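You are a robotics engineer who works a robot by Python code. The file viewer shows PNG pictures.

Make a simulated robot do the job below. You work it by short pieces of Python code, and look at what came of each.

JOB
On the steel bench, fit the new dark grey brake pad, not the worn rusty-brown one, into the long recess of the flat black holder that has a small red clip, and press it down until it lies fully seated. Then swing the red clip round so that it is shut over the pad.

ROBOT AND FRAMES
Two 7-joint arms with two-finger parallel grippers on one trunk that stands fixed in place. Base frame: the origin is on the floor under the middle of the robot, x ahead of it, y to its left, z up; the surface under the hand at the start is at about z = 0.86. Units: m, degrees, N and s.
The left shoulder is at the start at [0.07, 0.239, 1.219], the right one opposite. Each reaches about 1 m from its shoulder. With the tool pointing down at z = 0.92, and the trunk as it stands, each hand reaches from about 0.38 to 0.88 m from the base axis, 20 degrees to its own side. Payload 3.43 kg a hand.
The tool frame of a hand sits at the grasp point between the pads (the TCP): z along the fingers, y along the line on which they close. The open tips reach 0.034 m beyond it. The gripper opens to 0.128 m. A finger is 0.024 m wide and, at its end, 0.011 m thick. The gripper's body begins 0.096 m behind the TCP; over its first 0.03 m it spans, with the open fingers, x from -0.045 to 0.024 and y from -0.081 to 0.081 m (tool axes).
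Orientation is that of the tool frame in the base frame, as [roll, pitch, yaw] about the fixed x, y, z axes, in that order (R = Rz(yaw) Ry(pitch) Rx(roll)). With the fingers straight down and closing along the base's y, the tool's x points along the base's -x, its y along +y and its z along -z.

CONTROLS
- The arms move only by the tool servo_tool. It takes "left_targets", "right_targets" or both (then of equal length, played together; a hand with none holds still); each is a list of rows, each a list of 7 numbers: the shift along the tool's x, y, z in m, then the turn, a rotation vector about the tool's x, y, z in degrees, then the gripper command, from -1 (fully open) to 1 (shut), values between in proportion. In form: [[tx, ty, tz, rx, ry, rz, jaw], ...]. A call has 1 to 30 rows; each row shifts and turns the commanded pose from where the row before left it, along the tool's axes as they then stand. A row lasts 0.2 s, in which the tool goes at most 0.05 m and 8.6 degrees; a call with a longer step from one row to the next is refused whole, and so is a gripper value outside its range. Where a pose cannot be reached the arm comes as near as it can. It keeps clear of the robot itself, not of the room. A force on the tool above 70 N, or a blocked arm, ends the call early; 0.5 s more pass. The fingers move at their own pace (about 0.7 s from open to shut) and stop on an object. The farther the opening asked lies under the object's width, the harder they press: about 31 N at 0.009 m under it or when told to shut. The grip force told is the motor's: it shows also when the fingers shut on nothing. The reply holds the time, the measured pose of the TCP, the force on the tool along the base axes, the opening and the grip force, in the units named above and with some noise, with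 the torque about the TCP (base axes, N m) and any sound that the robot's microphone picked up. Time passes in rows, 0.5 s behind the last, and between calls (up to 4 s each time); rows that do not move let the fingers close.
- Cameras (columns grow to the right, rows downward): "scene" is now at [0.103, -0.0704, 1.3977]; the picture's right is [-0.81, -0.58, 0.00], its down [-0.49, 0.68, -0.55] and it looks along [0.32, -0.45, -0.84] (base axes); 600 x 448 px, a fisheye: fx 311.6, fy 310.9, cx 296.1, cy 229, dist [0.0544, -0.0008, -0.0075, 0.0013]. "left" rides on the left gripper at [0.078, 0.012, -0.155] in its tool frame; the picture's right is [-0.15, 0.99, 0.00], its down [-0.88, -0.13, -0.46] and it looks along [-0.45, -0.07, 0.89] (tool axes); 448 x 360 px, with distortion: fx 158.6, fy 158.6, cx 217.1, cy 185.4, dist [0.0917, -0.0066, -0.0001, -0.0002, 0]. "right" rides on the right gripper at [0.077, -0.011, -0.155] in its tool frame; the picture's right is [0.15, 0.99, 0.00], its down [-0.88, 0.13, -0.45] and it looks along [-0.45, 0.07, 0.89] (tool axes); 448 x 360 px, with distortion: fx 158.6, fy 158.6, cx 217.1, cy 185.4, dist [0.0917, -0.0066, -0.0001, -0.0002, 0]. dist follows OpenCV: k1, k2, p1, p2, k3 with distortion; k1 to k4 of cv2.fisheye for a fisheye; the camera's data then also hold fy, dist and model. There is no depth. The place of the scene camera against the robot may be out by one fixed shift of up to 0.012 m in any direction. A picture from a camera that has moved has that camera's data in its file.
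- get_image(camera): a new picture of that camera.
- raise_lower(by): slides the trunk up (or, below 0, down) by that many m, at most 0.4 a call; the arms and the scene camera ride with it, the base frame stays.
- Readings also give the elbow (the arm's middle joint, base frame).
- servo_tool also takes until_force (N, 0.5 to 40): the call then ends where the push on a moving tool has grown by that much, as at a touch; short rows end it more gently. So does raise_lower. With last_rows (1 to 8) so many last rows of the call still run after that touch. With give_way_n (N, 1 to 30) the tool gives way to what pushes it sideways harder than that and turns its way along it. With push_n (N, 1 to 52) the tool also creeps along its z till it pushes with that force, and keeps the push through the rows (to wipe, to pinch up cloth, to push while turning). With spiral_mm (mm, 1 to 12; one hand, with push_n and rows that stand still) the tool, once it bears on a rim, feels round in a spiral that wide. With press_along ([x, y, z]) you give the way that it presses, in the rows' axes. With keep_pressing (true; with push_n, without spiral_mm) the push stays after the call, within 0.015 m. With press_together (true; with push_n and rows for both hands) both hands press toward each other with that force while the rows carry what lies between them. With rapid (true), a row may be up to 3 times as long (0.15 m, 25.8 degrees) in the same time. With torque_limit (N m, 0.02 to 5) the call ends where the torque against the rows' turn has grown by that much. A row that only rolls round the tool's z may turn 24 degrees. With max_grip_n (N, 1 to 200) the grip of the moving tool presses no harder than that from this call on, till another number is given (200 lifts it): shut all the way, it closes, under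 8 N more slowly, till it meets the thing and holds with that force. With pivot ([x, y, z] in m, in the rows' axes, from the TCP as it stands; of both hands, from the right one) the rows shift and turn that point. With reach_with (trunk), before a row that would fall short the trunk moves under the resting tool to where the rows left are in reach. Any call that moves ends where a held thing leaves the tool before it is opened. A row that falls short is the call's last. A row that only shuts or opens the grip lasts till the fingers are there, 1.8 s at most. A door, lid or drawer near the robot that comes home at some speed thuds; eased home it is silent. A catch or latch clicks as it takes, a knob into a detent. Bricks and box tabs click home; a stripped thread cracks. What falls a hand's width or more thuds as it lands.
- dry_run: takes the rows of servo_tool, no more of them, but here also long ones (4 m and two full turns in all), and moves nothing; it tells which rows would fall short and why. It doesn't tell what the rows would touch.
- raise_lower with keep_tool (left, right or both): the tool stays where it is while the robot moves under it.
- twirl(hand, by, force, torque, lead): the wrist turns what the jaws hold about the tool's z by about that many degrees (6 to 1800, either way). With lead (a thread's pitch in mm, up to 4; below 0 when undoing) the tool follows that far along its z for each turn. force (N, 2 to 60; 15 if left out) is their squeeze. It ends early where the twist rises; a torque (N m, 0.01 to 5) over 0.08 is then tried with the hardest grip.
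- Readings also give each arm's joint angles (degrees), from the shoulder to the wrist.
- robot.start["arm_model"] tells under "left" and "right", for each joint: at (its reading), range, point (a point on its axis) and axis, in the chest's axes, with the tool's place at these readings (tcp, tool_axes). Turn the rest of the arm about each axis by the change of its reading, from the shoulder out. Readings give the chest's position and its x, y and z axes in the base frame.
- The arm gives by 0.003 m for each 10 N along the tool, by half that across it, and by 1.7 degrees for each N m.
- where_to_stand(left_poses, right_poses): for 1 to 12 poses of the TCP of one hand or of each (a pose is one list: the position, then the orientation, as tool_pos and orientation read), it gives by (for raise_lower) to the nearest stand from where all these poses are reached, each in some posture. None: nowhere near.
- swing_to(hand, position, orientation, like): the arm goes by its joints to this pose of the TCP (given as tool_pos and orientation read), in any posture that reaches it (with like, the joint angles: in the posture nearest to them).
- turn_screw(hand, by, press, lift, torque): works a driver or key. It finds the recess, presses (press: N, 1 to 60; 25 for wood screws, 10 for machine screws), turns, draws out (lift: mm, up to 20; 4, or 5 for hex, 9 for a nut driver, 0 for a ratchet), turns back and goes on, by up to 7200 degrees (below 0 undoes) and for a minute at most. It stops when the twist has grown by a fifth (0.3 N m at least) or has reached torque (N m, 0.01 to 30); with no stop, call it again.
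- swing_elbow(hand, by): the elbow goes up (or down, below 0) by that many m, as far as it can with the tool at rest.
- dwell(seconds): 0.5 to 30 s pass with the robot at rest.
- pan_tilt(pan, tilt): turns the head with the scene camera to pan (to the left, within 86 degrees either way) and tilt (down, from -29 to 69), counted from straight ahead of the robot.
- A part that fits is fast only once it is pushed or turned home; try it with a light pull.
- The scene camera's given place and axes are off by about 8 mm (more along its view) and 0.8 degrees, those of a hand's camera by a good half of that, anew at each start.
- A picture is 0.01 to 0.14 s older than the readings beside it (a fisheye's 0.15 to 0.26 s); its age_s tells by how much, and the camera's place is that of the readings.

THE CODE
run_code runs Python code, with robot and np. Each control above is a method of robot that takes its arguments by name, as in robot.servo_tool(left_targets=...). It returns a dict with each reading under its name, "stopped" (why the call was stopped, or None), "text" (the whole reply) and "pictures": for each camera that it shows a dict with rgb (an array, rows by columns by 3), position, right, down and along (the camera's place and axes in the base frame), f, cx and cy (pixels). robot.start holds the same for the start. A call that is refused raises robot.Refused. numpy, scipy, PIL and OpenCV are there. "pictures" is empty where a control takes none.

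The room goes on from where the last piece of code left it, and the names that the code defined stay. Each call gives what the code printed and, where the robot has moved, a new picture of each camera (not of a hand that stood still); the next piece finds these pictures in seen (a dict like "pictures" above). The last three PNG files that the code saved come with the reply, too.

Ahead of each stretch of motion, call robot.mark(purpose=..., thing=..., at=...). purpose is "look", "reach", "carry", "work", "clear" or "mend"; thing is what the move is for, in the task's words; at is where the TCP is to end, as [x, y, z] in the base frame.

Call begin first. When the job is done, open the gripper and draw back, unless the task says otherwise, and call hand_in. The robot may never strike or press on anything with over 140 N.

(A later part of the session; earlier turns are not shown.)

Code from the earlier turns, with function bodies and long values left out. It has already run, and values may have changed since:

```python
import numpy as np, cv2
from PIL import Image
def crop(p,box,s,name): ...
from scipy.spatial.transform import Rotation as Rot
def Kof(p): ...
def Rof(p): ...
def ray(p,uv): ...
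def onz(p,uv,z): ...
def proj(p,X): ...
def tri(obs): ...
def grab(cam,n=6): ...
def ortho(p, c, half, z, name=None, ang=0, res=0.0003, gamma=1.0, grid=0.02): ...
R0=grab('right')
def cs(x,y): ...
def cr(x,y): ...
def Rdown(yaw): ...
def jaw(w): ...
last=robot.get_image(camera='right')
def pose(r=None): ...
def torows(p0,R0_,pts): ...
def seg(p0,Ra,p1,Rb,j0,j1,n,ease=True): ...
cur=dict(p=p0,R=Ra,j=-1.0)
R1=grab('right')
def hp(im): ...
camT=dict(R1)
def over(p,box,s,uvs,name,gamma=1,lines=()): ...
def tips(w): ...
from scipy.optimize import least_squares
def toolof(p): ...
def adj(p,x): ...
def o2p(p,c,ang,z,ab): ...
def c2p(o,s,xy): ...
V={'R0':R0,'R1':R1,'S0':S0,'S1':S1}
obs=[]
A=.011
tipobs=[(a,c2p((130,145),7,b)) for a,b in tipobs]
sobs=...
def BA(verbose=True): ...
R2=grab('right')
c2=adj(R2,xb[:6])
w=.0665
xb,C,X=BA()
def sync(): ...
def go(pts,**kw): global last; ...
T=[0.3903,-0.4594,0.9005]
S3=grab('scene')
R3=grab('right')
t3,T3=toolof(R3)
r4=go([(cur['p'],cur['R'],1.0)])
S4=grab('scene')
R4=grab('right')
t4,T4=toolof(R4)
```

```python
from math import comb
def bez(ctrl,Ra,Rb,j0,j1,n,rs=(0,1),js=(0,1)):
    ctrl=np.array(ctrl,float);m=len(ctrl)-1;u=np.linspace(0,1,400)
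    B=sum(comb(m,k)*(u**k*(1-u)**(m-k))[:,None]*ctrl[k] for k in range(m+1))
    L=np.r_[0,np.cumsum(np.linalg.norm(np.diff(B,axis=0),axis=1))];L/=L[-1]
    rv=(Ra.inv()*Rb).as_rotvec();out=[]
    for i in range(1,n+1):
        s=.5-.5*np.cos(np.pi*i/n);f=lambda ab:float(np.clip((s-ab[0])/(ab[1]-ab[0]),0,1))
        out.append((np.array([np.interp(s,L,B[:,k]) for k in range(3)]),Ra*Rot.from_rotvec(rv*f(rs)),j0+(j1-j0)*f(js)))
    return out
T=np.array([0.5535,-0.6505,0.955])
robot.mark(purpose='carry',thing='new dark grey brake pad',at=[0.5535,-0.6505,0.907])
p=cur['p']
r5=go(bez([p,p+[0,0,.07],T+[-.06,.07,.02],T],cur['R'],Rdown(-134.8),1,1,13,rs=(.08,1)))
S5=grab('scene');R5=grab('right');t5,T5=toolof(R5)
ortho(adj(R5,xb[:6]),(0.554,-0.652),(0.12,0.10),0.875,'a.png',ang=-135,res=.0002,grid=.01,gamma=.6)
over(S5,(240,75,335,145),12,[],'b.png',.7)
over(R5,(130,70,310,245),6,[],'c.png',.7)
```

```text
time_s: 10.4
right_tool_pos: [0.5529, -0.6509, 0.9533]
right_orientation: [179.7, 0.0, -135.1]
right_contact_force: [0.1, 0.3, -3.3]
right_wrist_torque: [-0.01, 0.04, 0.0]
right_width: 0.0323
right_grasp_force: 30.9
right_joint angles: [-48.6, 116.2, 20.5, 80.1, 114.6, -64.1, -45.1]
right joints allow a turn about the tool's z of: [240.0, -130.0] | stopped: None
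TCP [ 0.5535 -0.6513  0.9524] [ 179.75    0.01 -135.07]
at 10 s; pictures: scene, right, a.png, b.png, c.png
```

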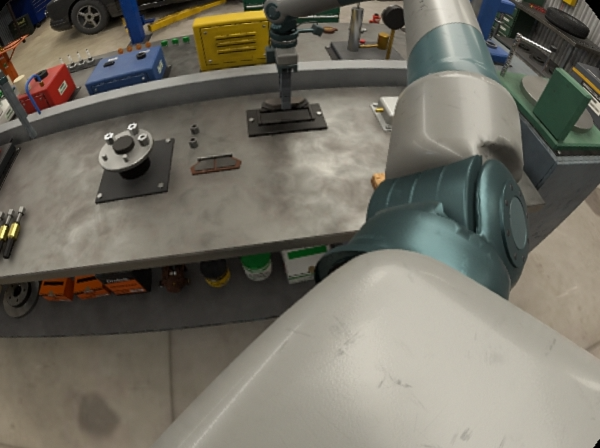

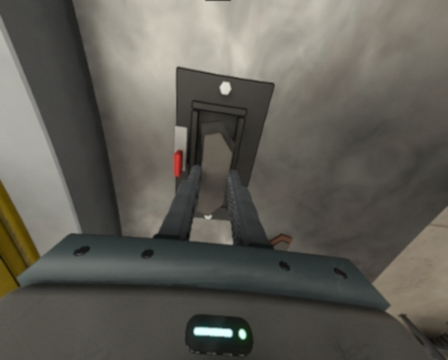

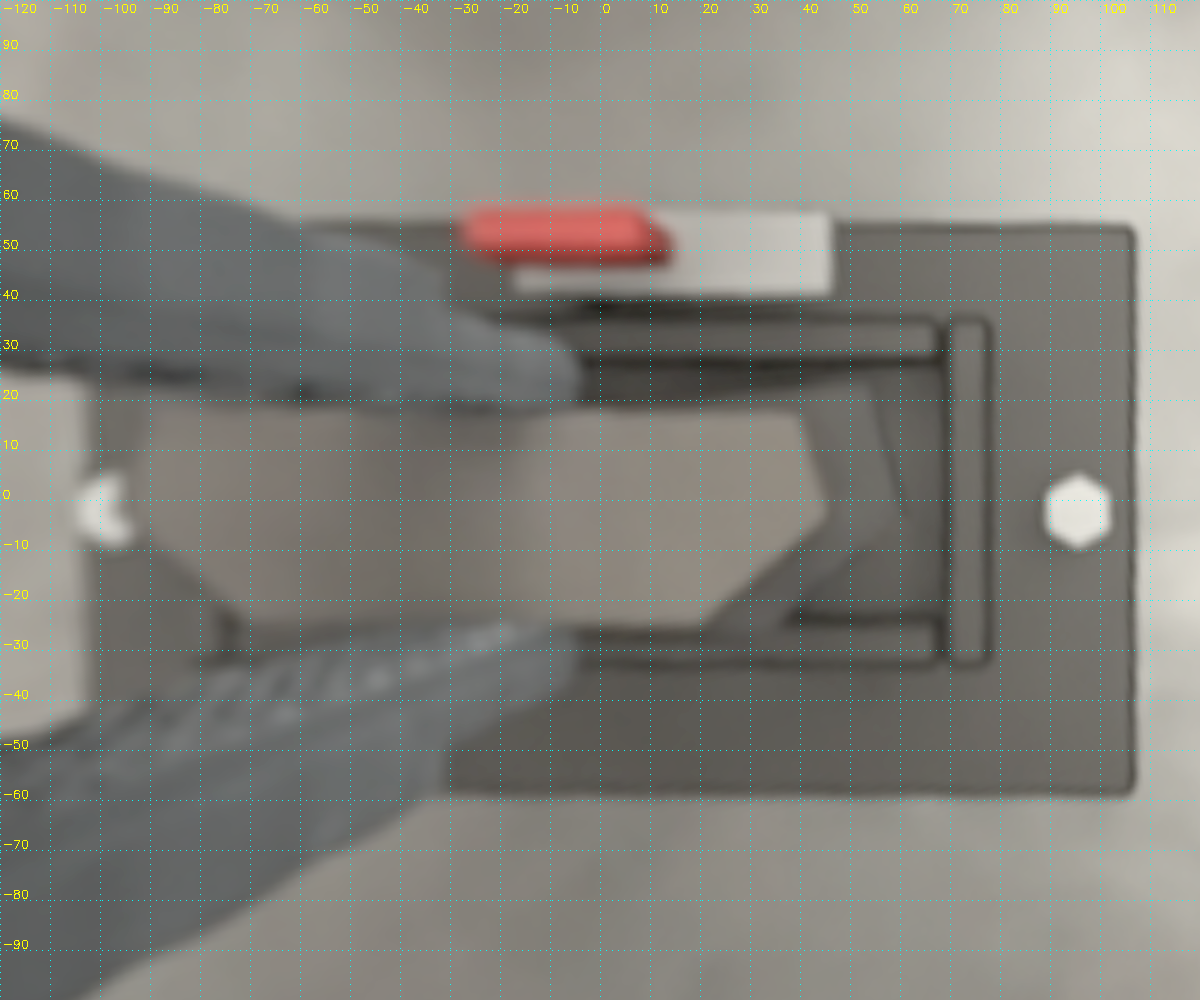

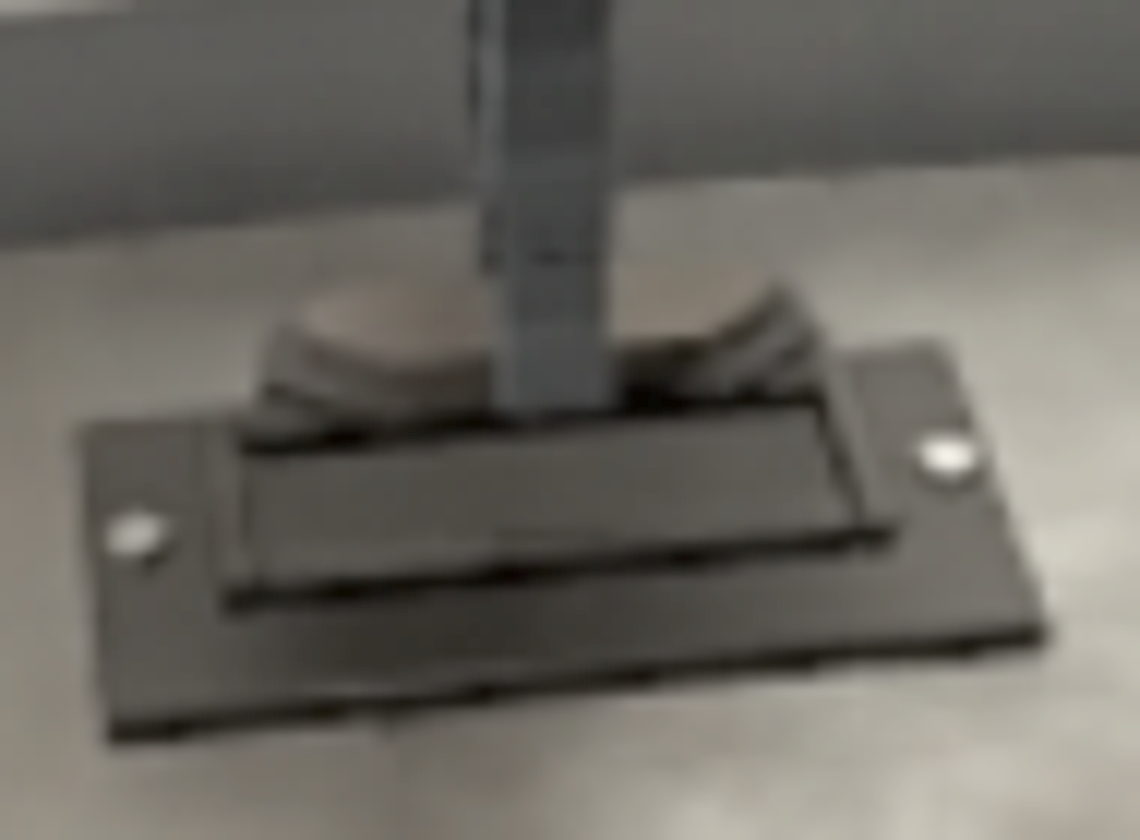

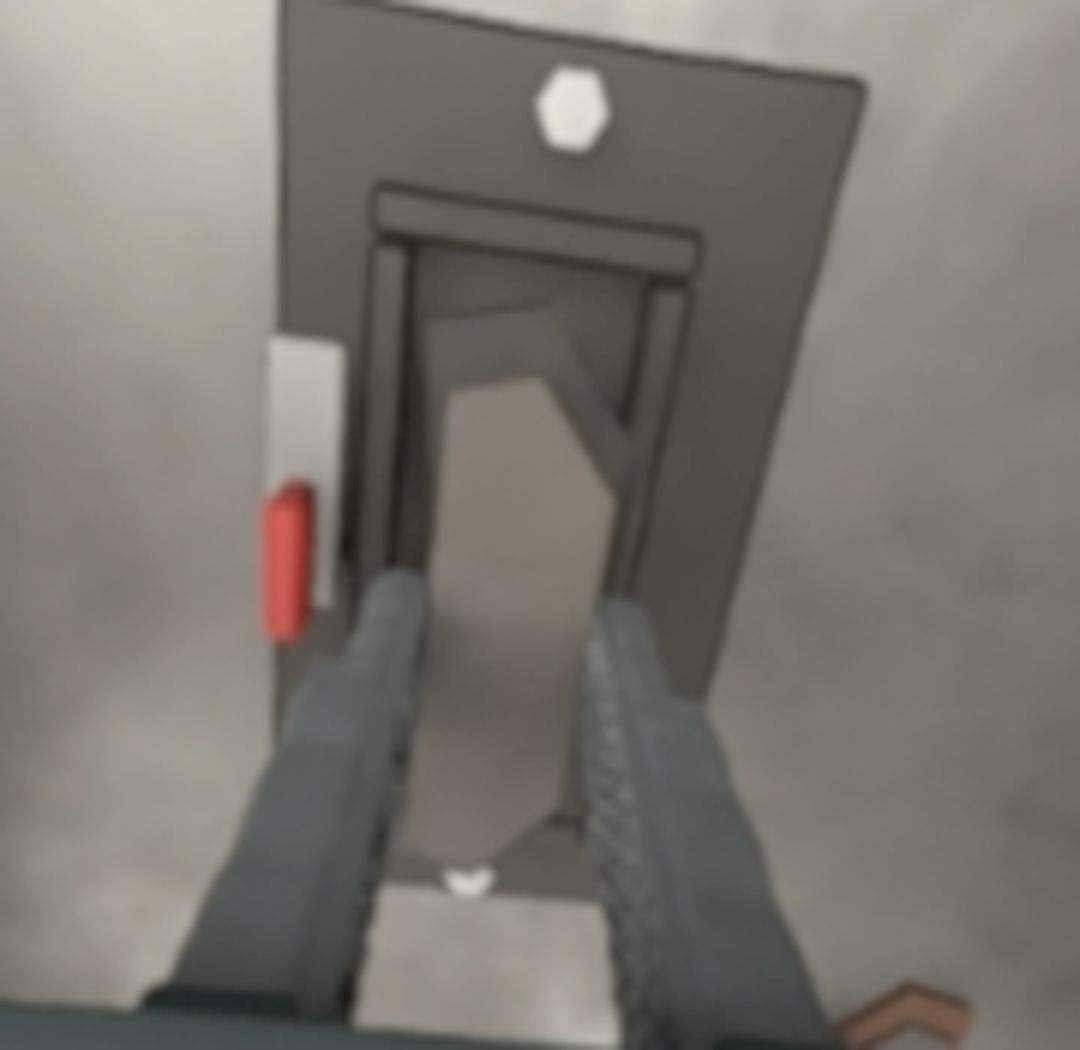

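```python
V['R5']=R5;c5=adj(R5,xb[:6]);HC=(.554,-.652)
for k,ab in dict(bR=(95.7,-2.2),bL=(-98,-2),BR=(107,55),FR=(107,-59.3),armend=(46.3,49.3),redL=(-25,54),rimFR=(77,-32)).items(): obs.append(('R5',k,o2p(c5,HC,-135,.875,ab)))
obs.append(('S0','armend',c2p((240,85),12,(720,180))))
obs.append(('R0','redL',o2p(R0,(.565,-.66),-131,.865,(-11,83))))
c1old=adj(R1,np.array([0.0031,-0.0052,0.0031,-0.0032,0.0006,0.0132]))
obs.append(('R1','rimFR',o2p(c1old,HC,-135,.876,(77,-30))))
import inspect
def BA(verbose=True):
    names=sorted({k for _,k,_ in obs}); hv=[v for v in V if v[0]=='R']
    X0=np.array([np.mean([onz(V[v],uv,.87)[0] for v,k,uv in obs if k==n],0) for n in names])
    def cams(x):
        C={v:adj(p,x[:6] if v[0]=='R' else x[6:12]) for v,p in V.items()}
        for i,v in enumerate(hv): C[v]=adj(C[v],x[12+6*i:18+6*i])
        return C
    n0=12+6*len(hv)
    def res(x):
        C=cams(x);X=dict(zip(names,x[n0:].reshape(-1,3)))
        r=[(proj(C[v],X[k])[0]-uv)/.5 for v,k,uv in obs]
        r+=[(proj(adj(camT,x[:6]),a)[0]-uv)/.8 for a,uv in tipobs]
        r+=[(proj(C[v],a)[0]-uv)/1. for v,a,uv in sobs]
        r+=[x[:3]/.004,x[3:6]/.007,x[6:9]/.008,x[9:12]/.012]
        for i in range(len(hv)): r+=[x[12+6*i:15+6*i]/.0009,x[15+6*i:18+6*i]/.002]
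        for g in (['BL','BR','FL','FR'],['bL','bR'],['l1','l2','l3','l4','l5'],['p%d'%i for i in range(6)]):
            z=np.array([X[k][2] for k in g]);r.append((z-z.mean())/.0005)
        return np.concatenate(r)
    s=least_squares(res,np.r_[np.zeros(n0),X0.ravel()],loss='soft_l1',x_scale=.003)
    X=dict(zip(names,s.x[n0:].reshape(-1,3)))
    print('cost',s.cost,len(s.fun));print(np.round(s.x[:n0].reshape(-1,6),4))
    return s.x,cams(s.x),X
xb,C,X=BA()
hu=np.array([np.cos(np.radians(-135)),np.sin(np.radians(-135)),0]);hvv=np.array([-hu[1],hu[0],0])
def toH(P): P=np.array(P);d=P-[*HC,0];return np.round([d@hu*1e3,d@hvv*1e3,P[2]*1e3],1)
def frH(u,v,z): return np.array([*HC,0])+hu*u/1e3+hvv*v/1e3+[0,0,z/1e3]
for k in X: print(k,toH(X[k]))
print('tcp',toH(t5),toH(r5['right_tool_pos']),'cam',toH(C['R5']['position']))
# pad in tool frame
cT=adj(camT,xb[:6]);cT['rgb']=R4['rgb']
c4=adj(R4,np.array([0.0028,-0.0055,0.0037,-0.0039,0.0017,0.0144]))
for ab in [(59.5,14.2),(64.7,-7.5),(39.5,-28),(-41,-26.5),(-65,-5.5)]:
    print(np.round(onz(cT,o2p(c4,(.395,-.465),-128,.8645,ab),.900-X['p3'][2])[0]*1e3,1))
ortho(C['R5'],HC,(0.12,0.07),0.875,'a.png',ang=-135,res=.0002,grid=.01,gamma=.6)
ortho(C['R1'],HC,(0.12,0.07),0.875,'b.png',ang=-135,res=.0002,grid=.01,gamma=.6)
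```

```text
cost 17.50945560278749 219
[[ 0.0034 -0.0055  0.004  -0.0037 -0.0014  0.012 ]
 [ 0.0016 -0.0093 -0.0109 -0.0037  0.0001 -0.0024]
 [ 0.0004  0.0005  0.0005 -0.0014  0.0011 -0.0004]
 [ 0.0004  0.0001 -0.0018  0.0005 -0.0003  0.0007]
 [-0.0004 -0.0006 -0.0001  0.0005 -0.0003 -0.0001]
 [ 0.0001 -0.0001  0.0003 -0.0002 -0.0001  0.0003]]
BL [-110.1   55.8  868.8]
BR [107.5  56.3 868.8]
FL [-109.6  -59.8  868.8]
FR [106.8 -60.8 868.8]
armend [ 49.   45.9 893.4]
bL [-97.6  -2.1 875.2]
bR [ 95.4  -2.  875.2]
l1 [  27.4 -231.   875. ]
l2 [  33.3 -246.2  875.1]
l3 [  15.1 -264.4  875.1]
l4 [ -53.  -271.5  875.1]
l5 [ -74.4 -257.1  875. ]
p0 [ -81.  -236.3  865.4]
p1 [  36.6 -224.1  865.4]
p2 [  44.4 -245.   865.3]
p3 [  21.5 -268.5  865.4]
p4 [ -57.7 -276.6  865.6]
p5 [ -84.5 -258.4  865.5]
redL [ -5.9  45.6 915.9]
rimFR [ 77.3 -31.1 878.8]
tcp [ -0.1  -0.8 952.4] [  0.   -1.6 953.3] cam [  80.4    7.6 1100.9]
[ 59.2 -21.7  34.6]
[64.7 -0.3 34.6]
[40.1 20.4 34.6]
[-39.9  20.4  34.6]
[-64.1  -0.1  34.6]
at 10 s; pictures: a.png, b.png
```

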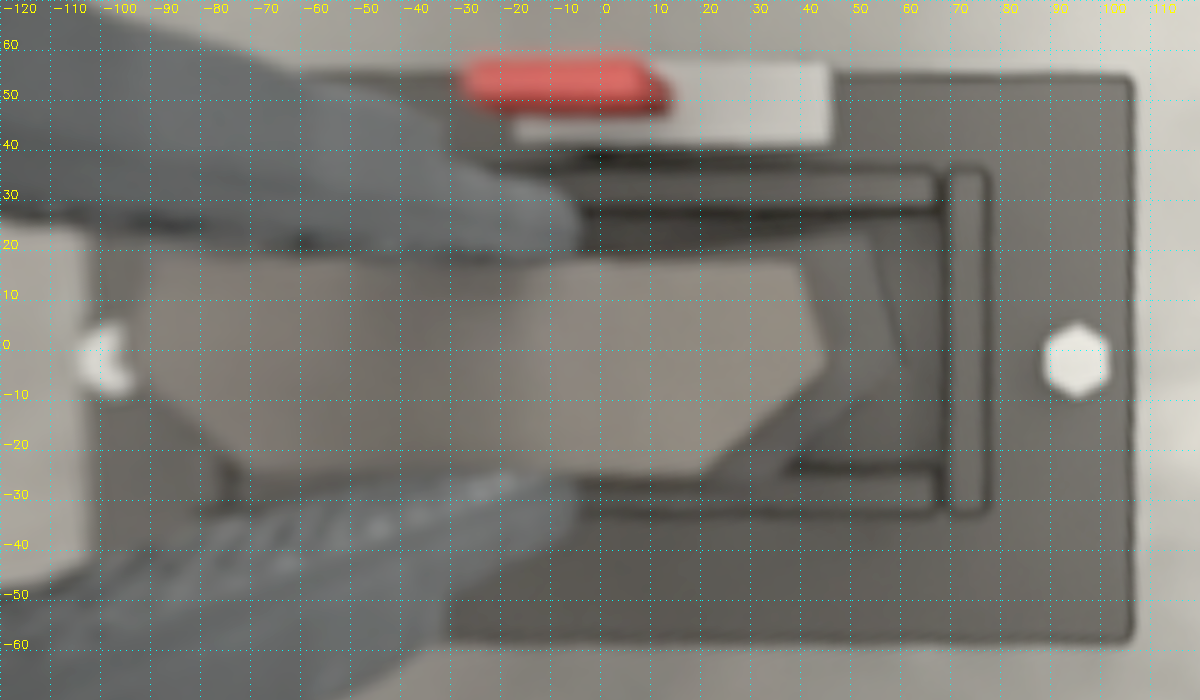

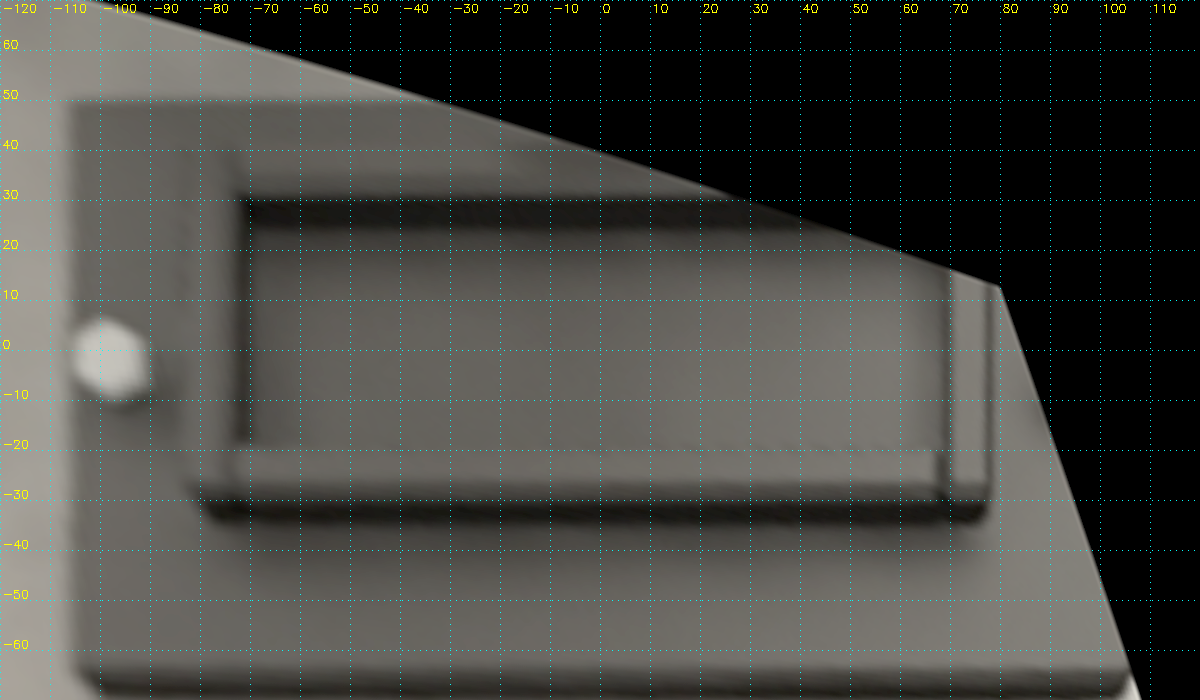

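```python
cur['p']=(cur['p']+np.array(r5['right_tool_pos']))/2
r6=go(seg(cur['p'],cur['R'],frH(-1.4,1.3,923),Rdown(-135.05),1,1,4))
S6=grab('scene');R6=grab('right');t6,T6=toolof(R6);print(toH(t6),toH(r6['right_tool_pos']))
ortho(adj(R6,xb[:6]),HC,(0.12,0.07),0.879,'a.png',ang=-135,res=.0002,grid=.01,gamma=.6)
over(S6,(240,75,335,145),12,[],'b.png',.7)
```

```text
time_s: 11.6
right_tool_pos: [0.5561, -0.6515, 0.9232]
right_orientation: [179.7, 0.0, -135.1]
right_contact_force: [0.8, 0.1, -4.3]
right_wrist_torque: [0.01, 0.06, 0.01]
right_width: 0.0323
right_grasp_force: 30.6
right_joint angles: [-53.4, 116.7, 21.6, 78.7, 115.2, -60.8, -45.8]
right joints allow a turn about the tool's z of: [240.0, -130.0] | stopped: None
TCP [ 0.5572 -0.6534  0.9237] [ 179.66    0.   -135.14]
[ -1.2   3.2 923.7] [ -1.8   1.1 923.2]
at 12 s; pictures: scene, right, a.png, b.png
```

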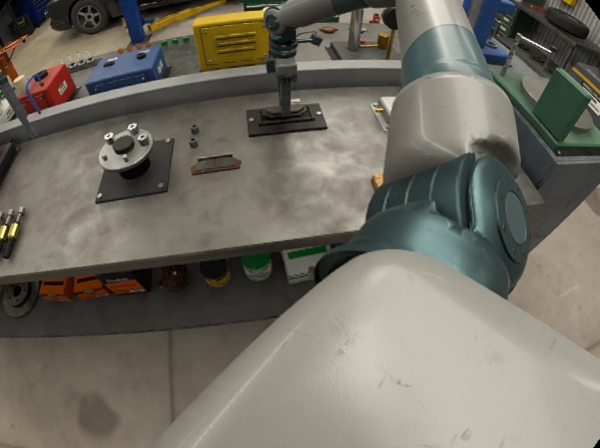

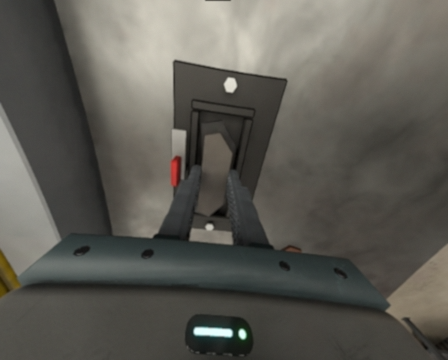

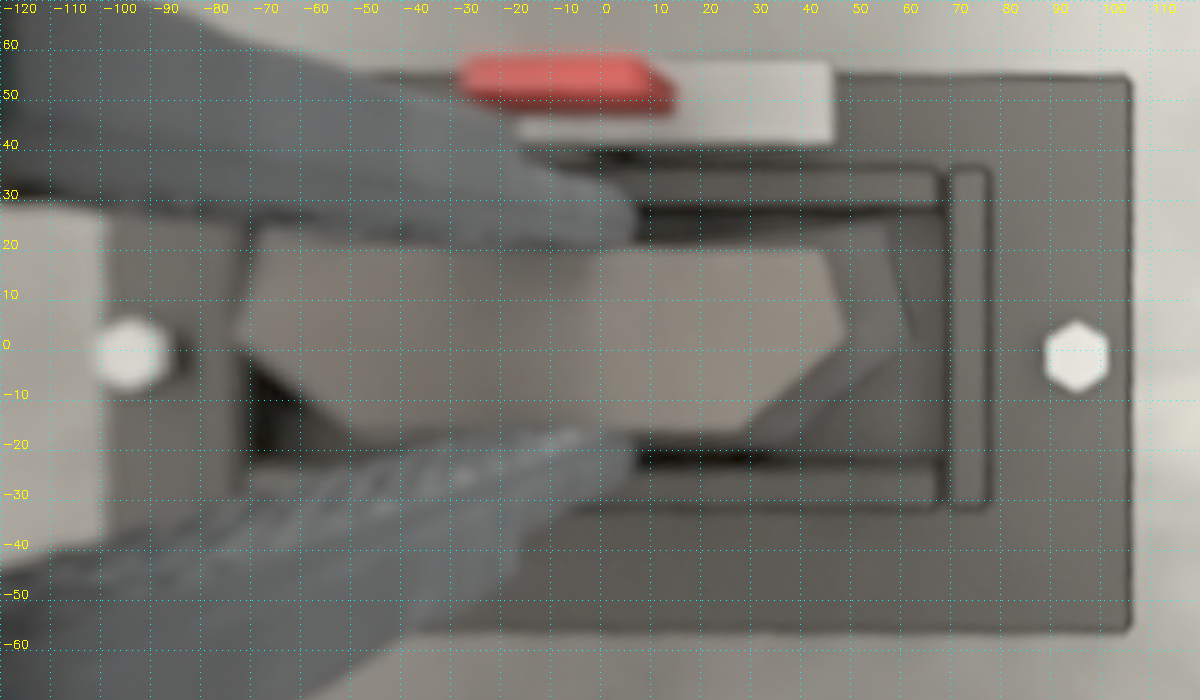

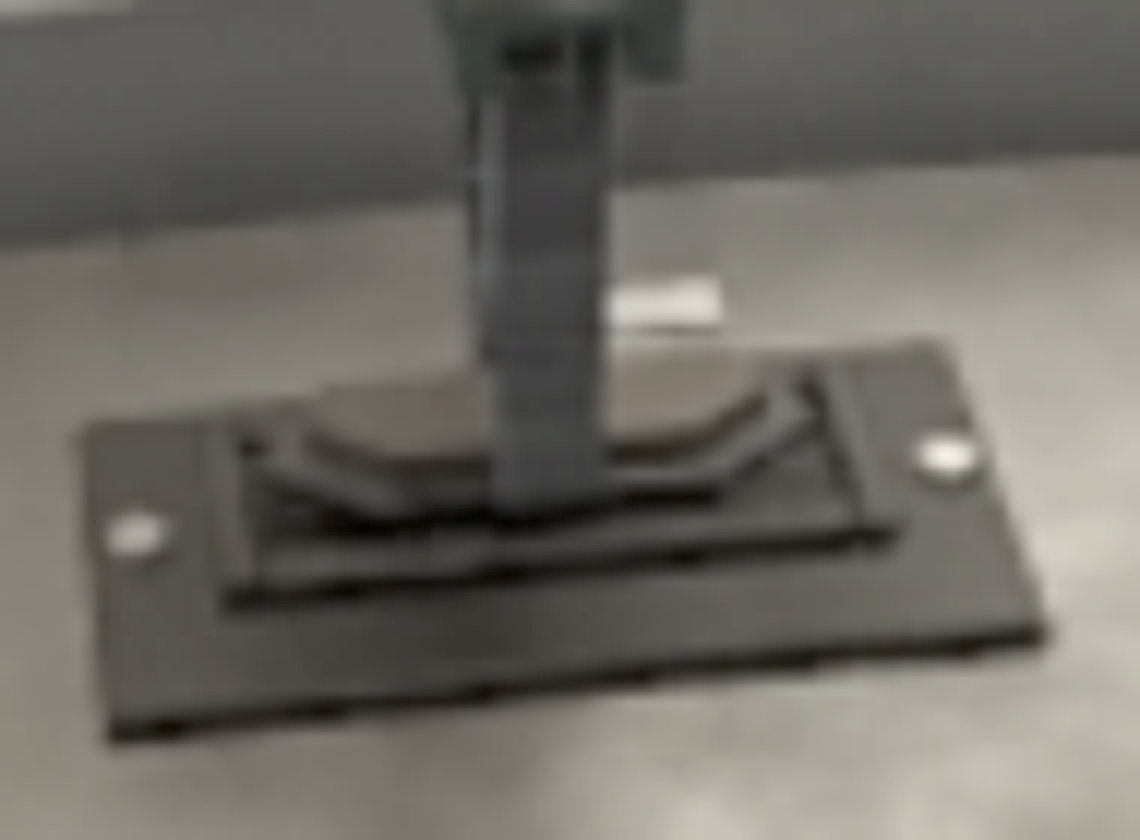

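```python
p=cur['p']
r7=go(seg(p,cur['R'],p+[0,0,-.020]-.0004*hvv,cur['R'],1,1,10,ease=False),until_force=8)
S7=grab('scene');R7=grab('right');t7,T7=toolof(R7);print(toH(t7),toH(r7['right_tool_pos']))
ortho(adj(R7,xb[:6]),HC,(0.12,0.07),0.879,'a.png',ang=-135,res=.0002,grid=.01,gamma=.6)
over(S7,(240,75,335,145),12,[],'b.png',.7)
```

```text
time_s: 13.3
right_tool_pos: [0.5561, -0.6527, 0.9178]
right_orientation: [179.9, 0.0, -135.0]
right_contact_force: [-2.3, 1.2, -0.7]
right_wrist_torque: [-0.02, 0.03, -0.02]
right_width: 0.0323
right_grasp_force: 30.9
right_joint angles: [-54.3, 116.8, 21.8, 78.7, 115.1, -60.0, -45.7]
right joints allow a turn about the tool's z of: [240.0, -130.0]
stopped in row 6 (right hand): the force on the tool changed by as much as was asked; the commanded pose now lies on the row's line, as far along as the tool got | stopped: stopped in row 6 (right hand): the force on the tool changed by as much as was asked; the commanded pose now lies on the row's line, as far along as the tool got
TCP [ 0.5564 -0.6531  0.9198] [ 179.97    0.01 -135.03]
[ -0.9   2.4 919.8] [ -1.    2.  917.8]
at 13 s; pictures: scene, right, a.png, b.png
```

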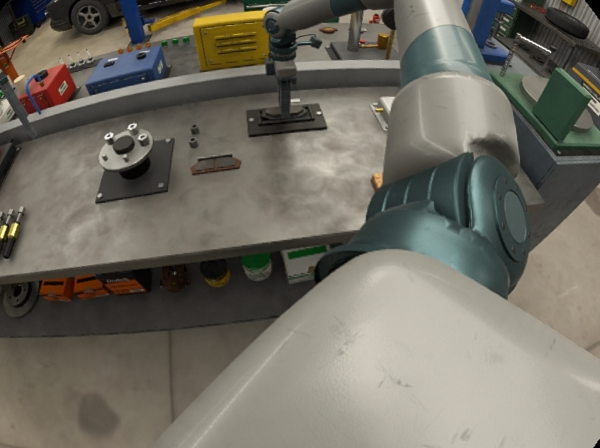

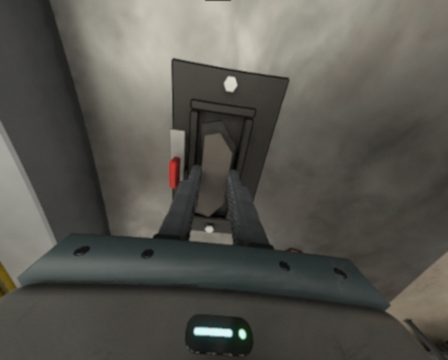

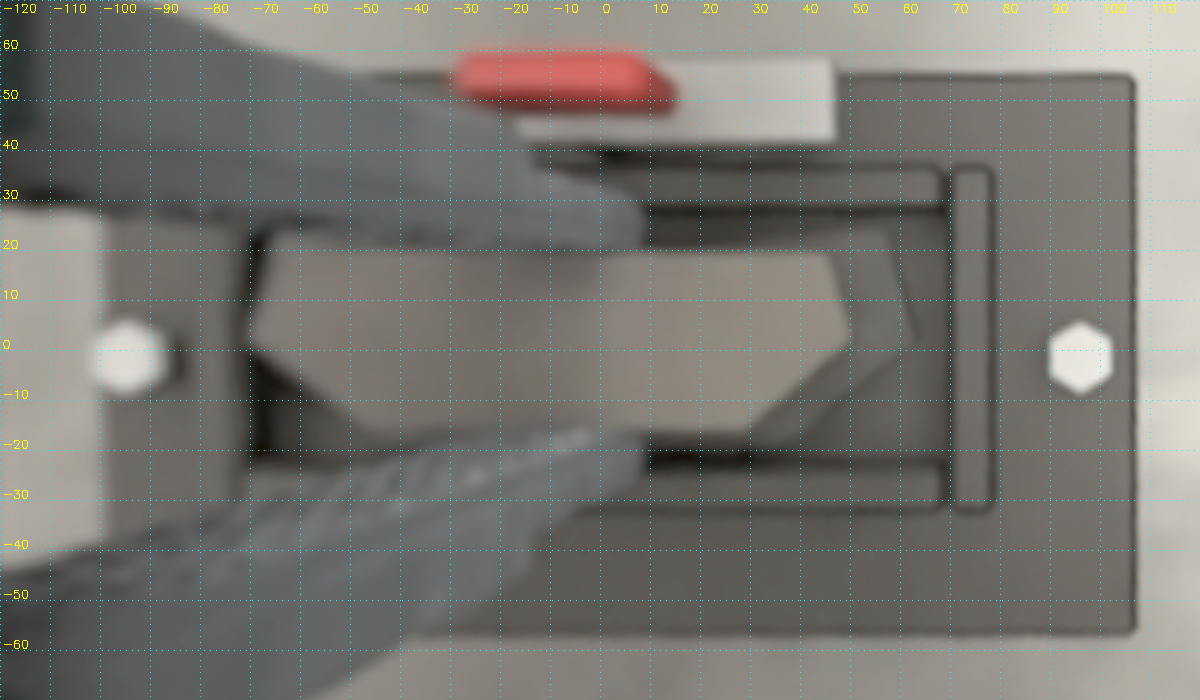

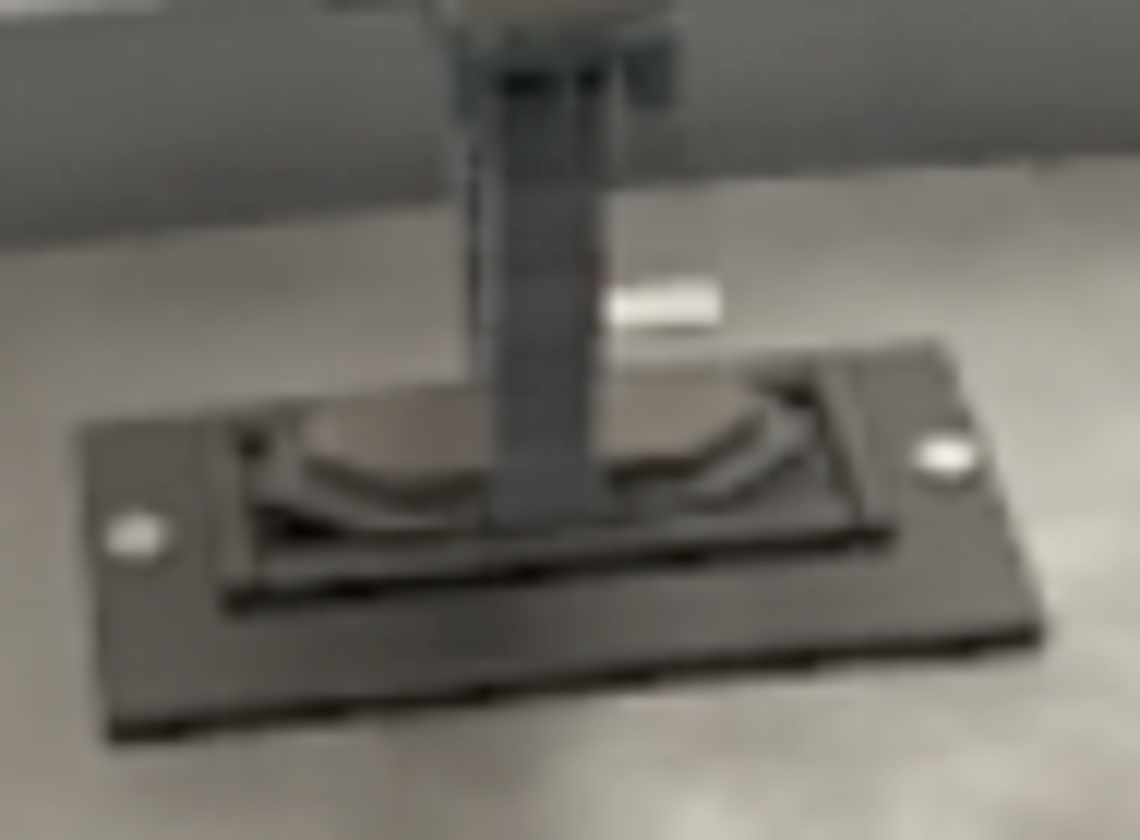

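```python
def stretch(p,box,s,name,lo=0,hi=90):
    im=np.array(Image.fromarray(p['rgb']).crop(box).resize(((box[2]-box[0])*s,(box[3]-box[1])*s),Image.BICUBIC)).astype(float)
    Image.fromarray((255*np.clip((im-lo)/(hi-lo),0,1)).astype(np.uint8)).save(name)
R7=grab('right',16)
stretch(R1,(0,0,110,180),7,'a.png',5,90)
stretch(R7,(160,85,275,240),8,'b.png',5,90)
stretch(S5,(240,90,335,145),13,'c.png',5,90)
```

```text
at 13 s; pictures: a.png, b.png, c.png
```

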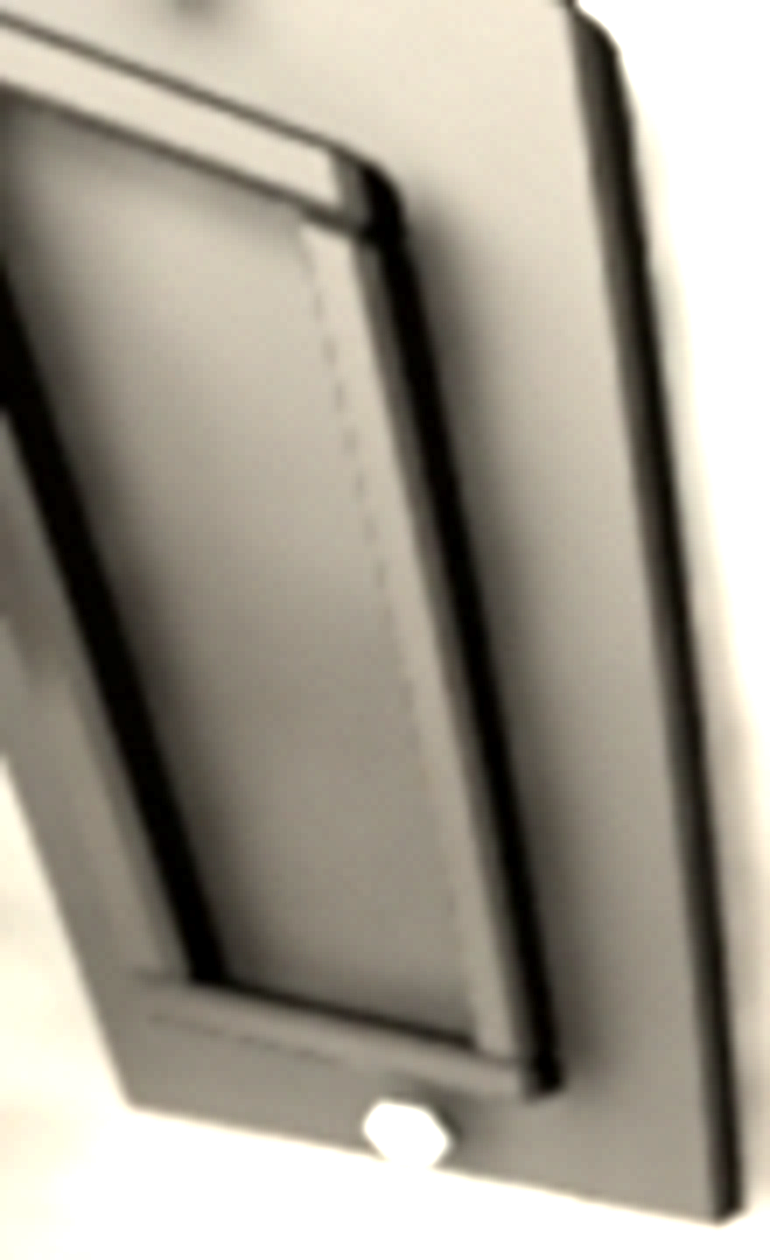

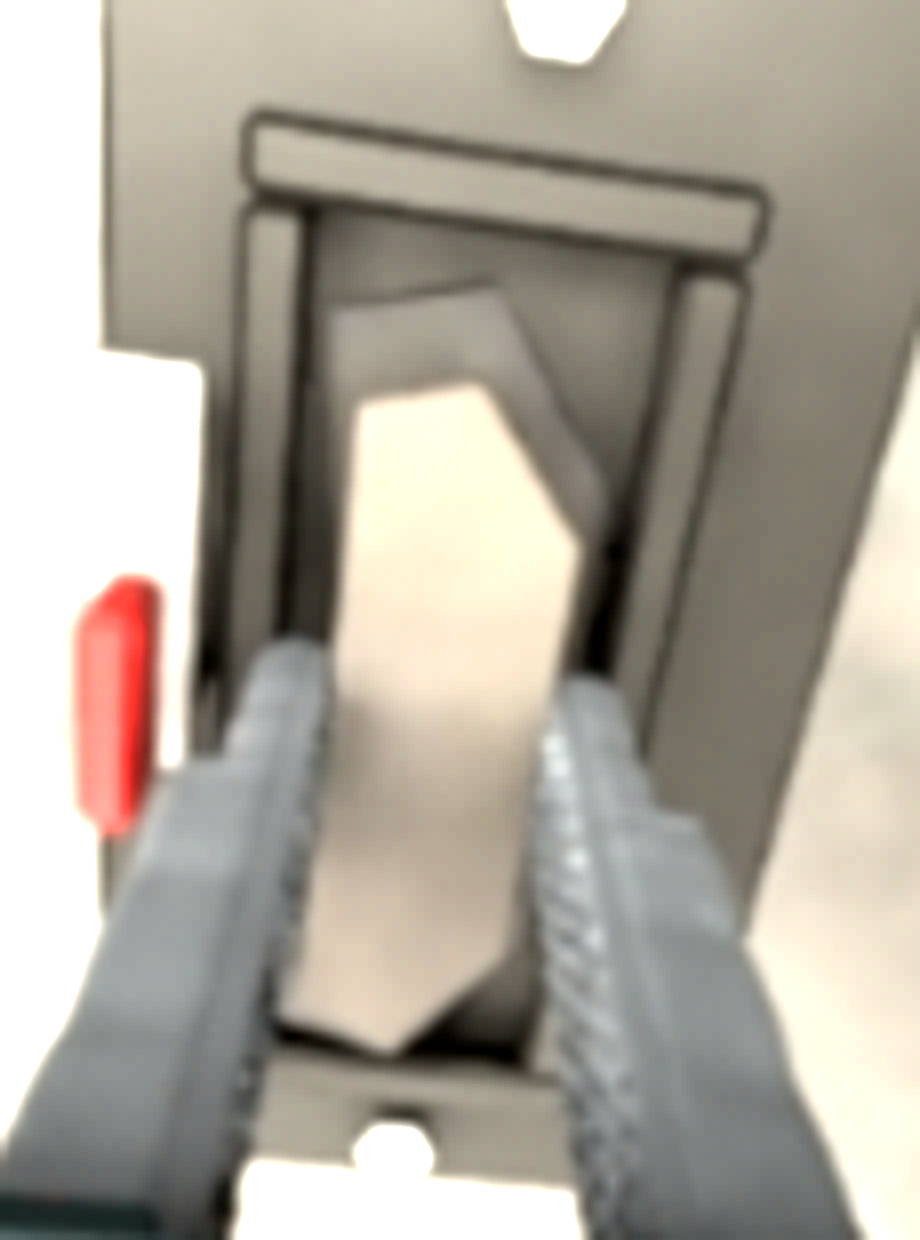

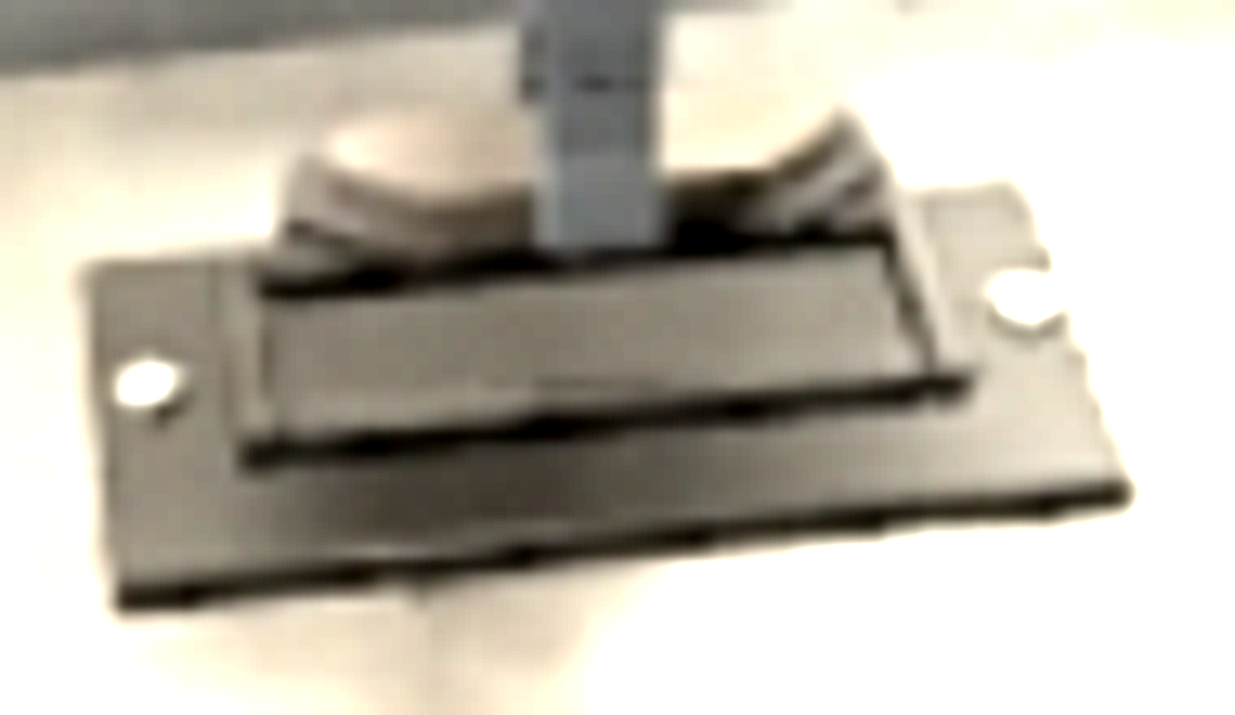

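```python
def FH(v): v=np.array(v);return np.round([v@hu,v@hvv,v[2]],3)
r=robot.dwell(seconds=1.0)
print(r['text'])
print(FH(r['right_mean force']),FH(r['right_wrist_torque']))
```

```text
time_s: 14.3
left_tool_pos: [0.7063, -0.0307, 1.1728]
left_orientation: [179.9, -0.1, -180.0]
left_contact_force: [0.1, -0.4, 0.4]
left_mean force: [0.11, 0.0, 0.28]
left_wrist_torque: [-0.01, -0.01, 0.0]
left_width: 0.1279
left_grasp_force: 0.1
left_joint angles: [105.9, 1.6, -87.3, 54.0, -78.9, 101.7, -126.1]
left_elbow: [0.4816, 0.2196, 1.3373]
right_tool_pos: [0.5562, -0.6529, 0.9177]
right_orientation: [180.0, -0.1, -135.0]
right_contact_force: [-1.2, 0.2, -0.8]
right_mean force: [-1.2, 1.58, -0.82]
right_wrist_torque: [-0.04, 0.0, 0.03]
right_width: 0.0323
right_grasp_force: 31.3
right_joint angles: [-54.1, 116.7, 21.7, 78.8, 114.9, -59.9, -45.6]
right_elbow: [0.2511, -0.6161, 1.3125]
trunk travel left (down, up): [-0.7, 0.24]
chest position: [0.0053, -0.0033, 1.2181]
chest axes: [[1.0, 0.0001, -0.0043], [0.0, 1.0, 0.0024], [0.0043, -0.0024, 1.0]]
head pan, tilt: [-54.5, 56.6]
[-0.269 -1.966 -0.82 ] [ 0.028 -0.028  0.03 ]
at 14 s; pictures: scene
```

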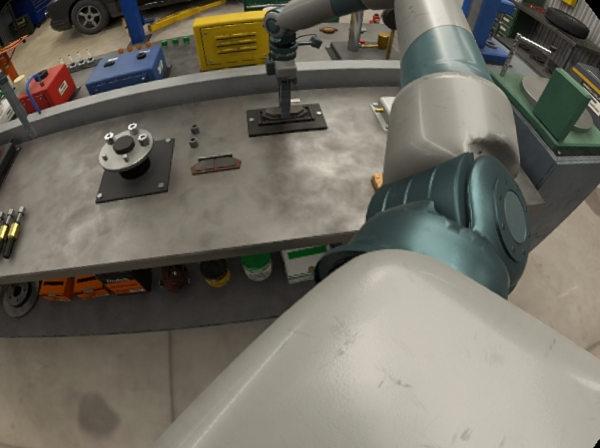

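```python
sync()
robot.mark(purpose='work',thing='new dark grey brake pad',at=list(map(float,frH(-1,1.5,911))))
p=cur['p']
pts=seg(p,cur['R'],p-.0007*hvv,cur['R'],1,1,2,ease=False);pts+=[pts[-1]]*5
r8=go(pts,push_n=20)
print(FH(r8['right_contact_force']),FH(r8['right_wrist_torque']))
S8=grab('scene');R8=grab('right');t8,T8=toolof(R8);print(toH(t8),toH(r8['right_tool_pos']))
ortho(adj(R8,xb[:6]),HC,(0.12,0.07),0.879,'a.png',ang=-135,res=.0002,grid=.01,gamma=.6)
over(S8,(240,75,335,145),12,[],'b.png',.7)
stretch(R8,(160,85,275,240),8,'c.png',5,90)
```

```text
TCP [ 0.5564 -0.6533  0.9197] [-179.94    0.04 -135.02]
time_s: 15.9
right_tool_pos: [0.5561, -0.6528, 0.9177]
right_orientation: [-180.0, -0.1, -135.1]
right_contact_force: [-2.2, -2.4, 17.0]
right_mean force: [-2.29, -2.27, 17.02]
right_wrist_torque: [0.0, 0.11, -0.04]
right_width: 0.0323
right_grasp_force: 30.6
right_joint angles: [-54.9, 117.0, 22.1, 78.2, 115.3, -59.9, -46.0]
right joints allow a turn about the tool's z of: [240.0, -130.0] | stopped: None
TCP [ 0.5568 -0.6532  0.9181] [-179.86   -0.02 -135.14]
[ 3.253  0.141 17.   ] [-0.078 -0.078 -0.04 ]
[ -1.1   2.8 918.1] [ -0.9   2.1 917.7]
at 16 s; pictures: scene, a.png, b.png, c.png
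```

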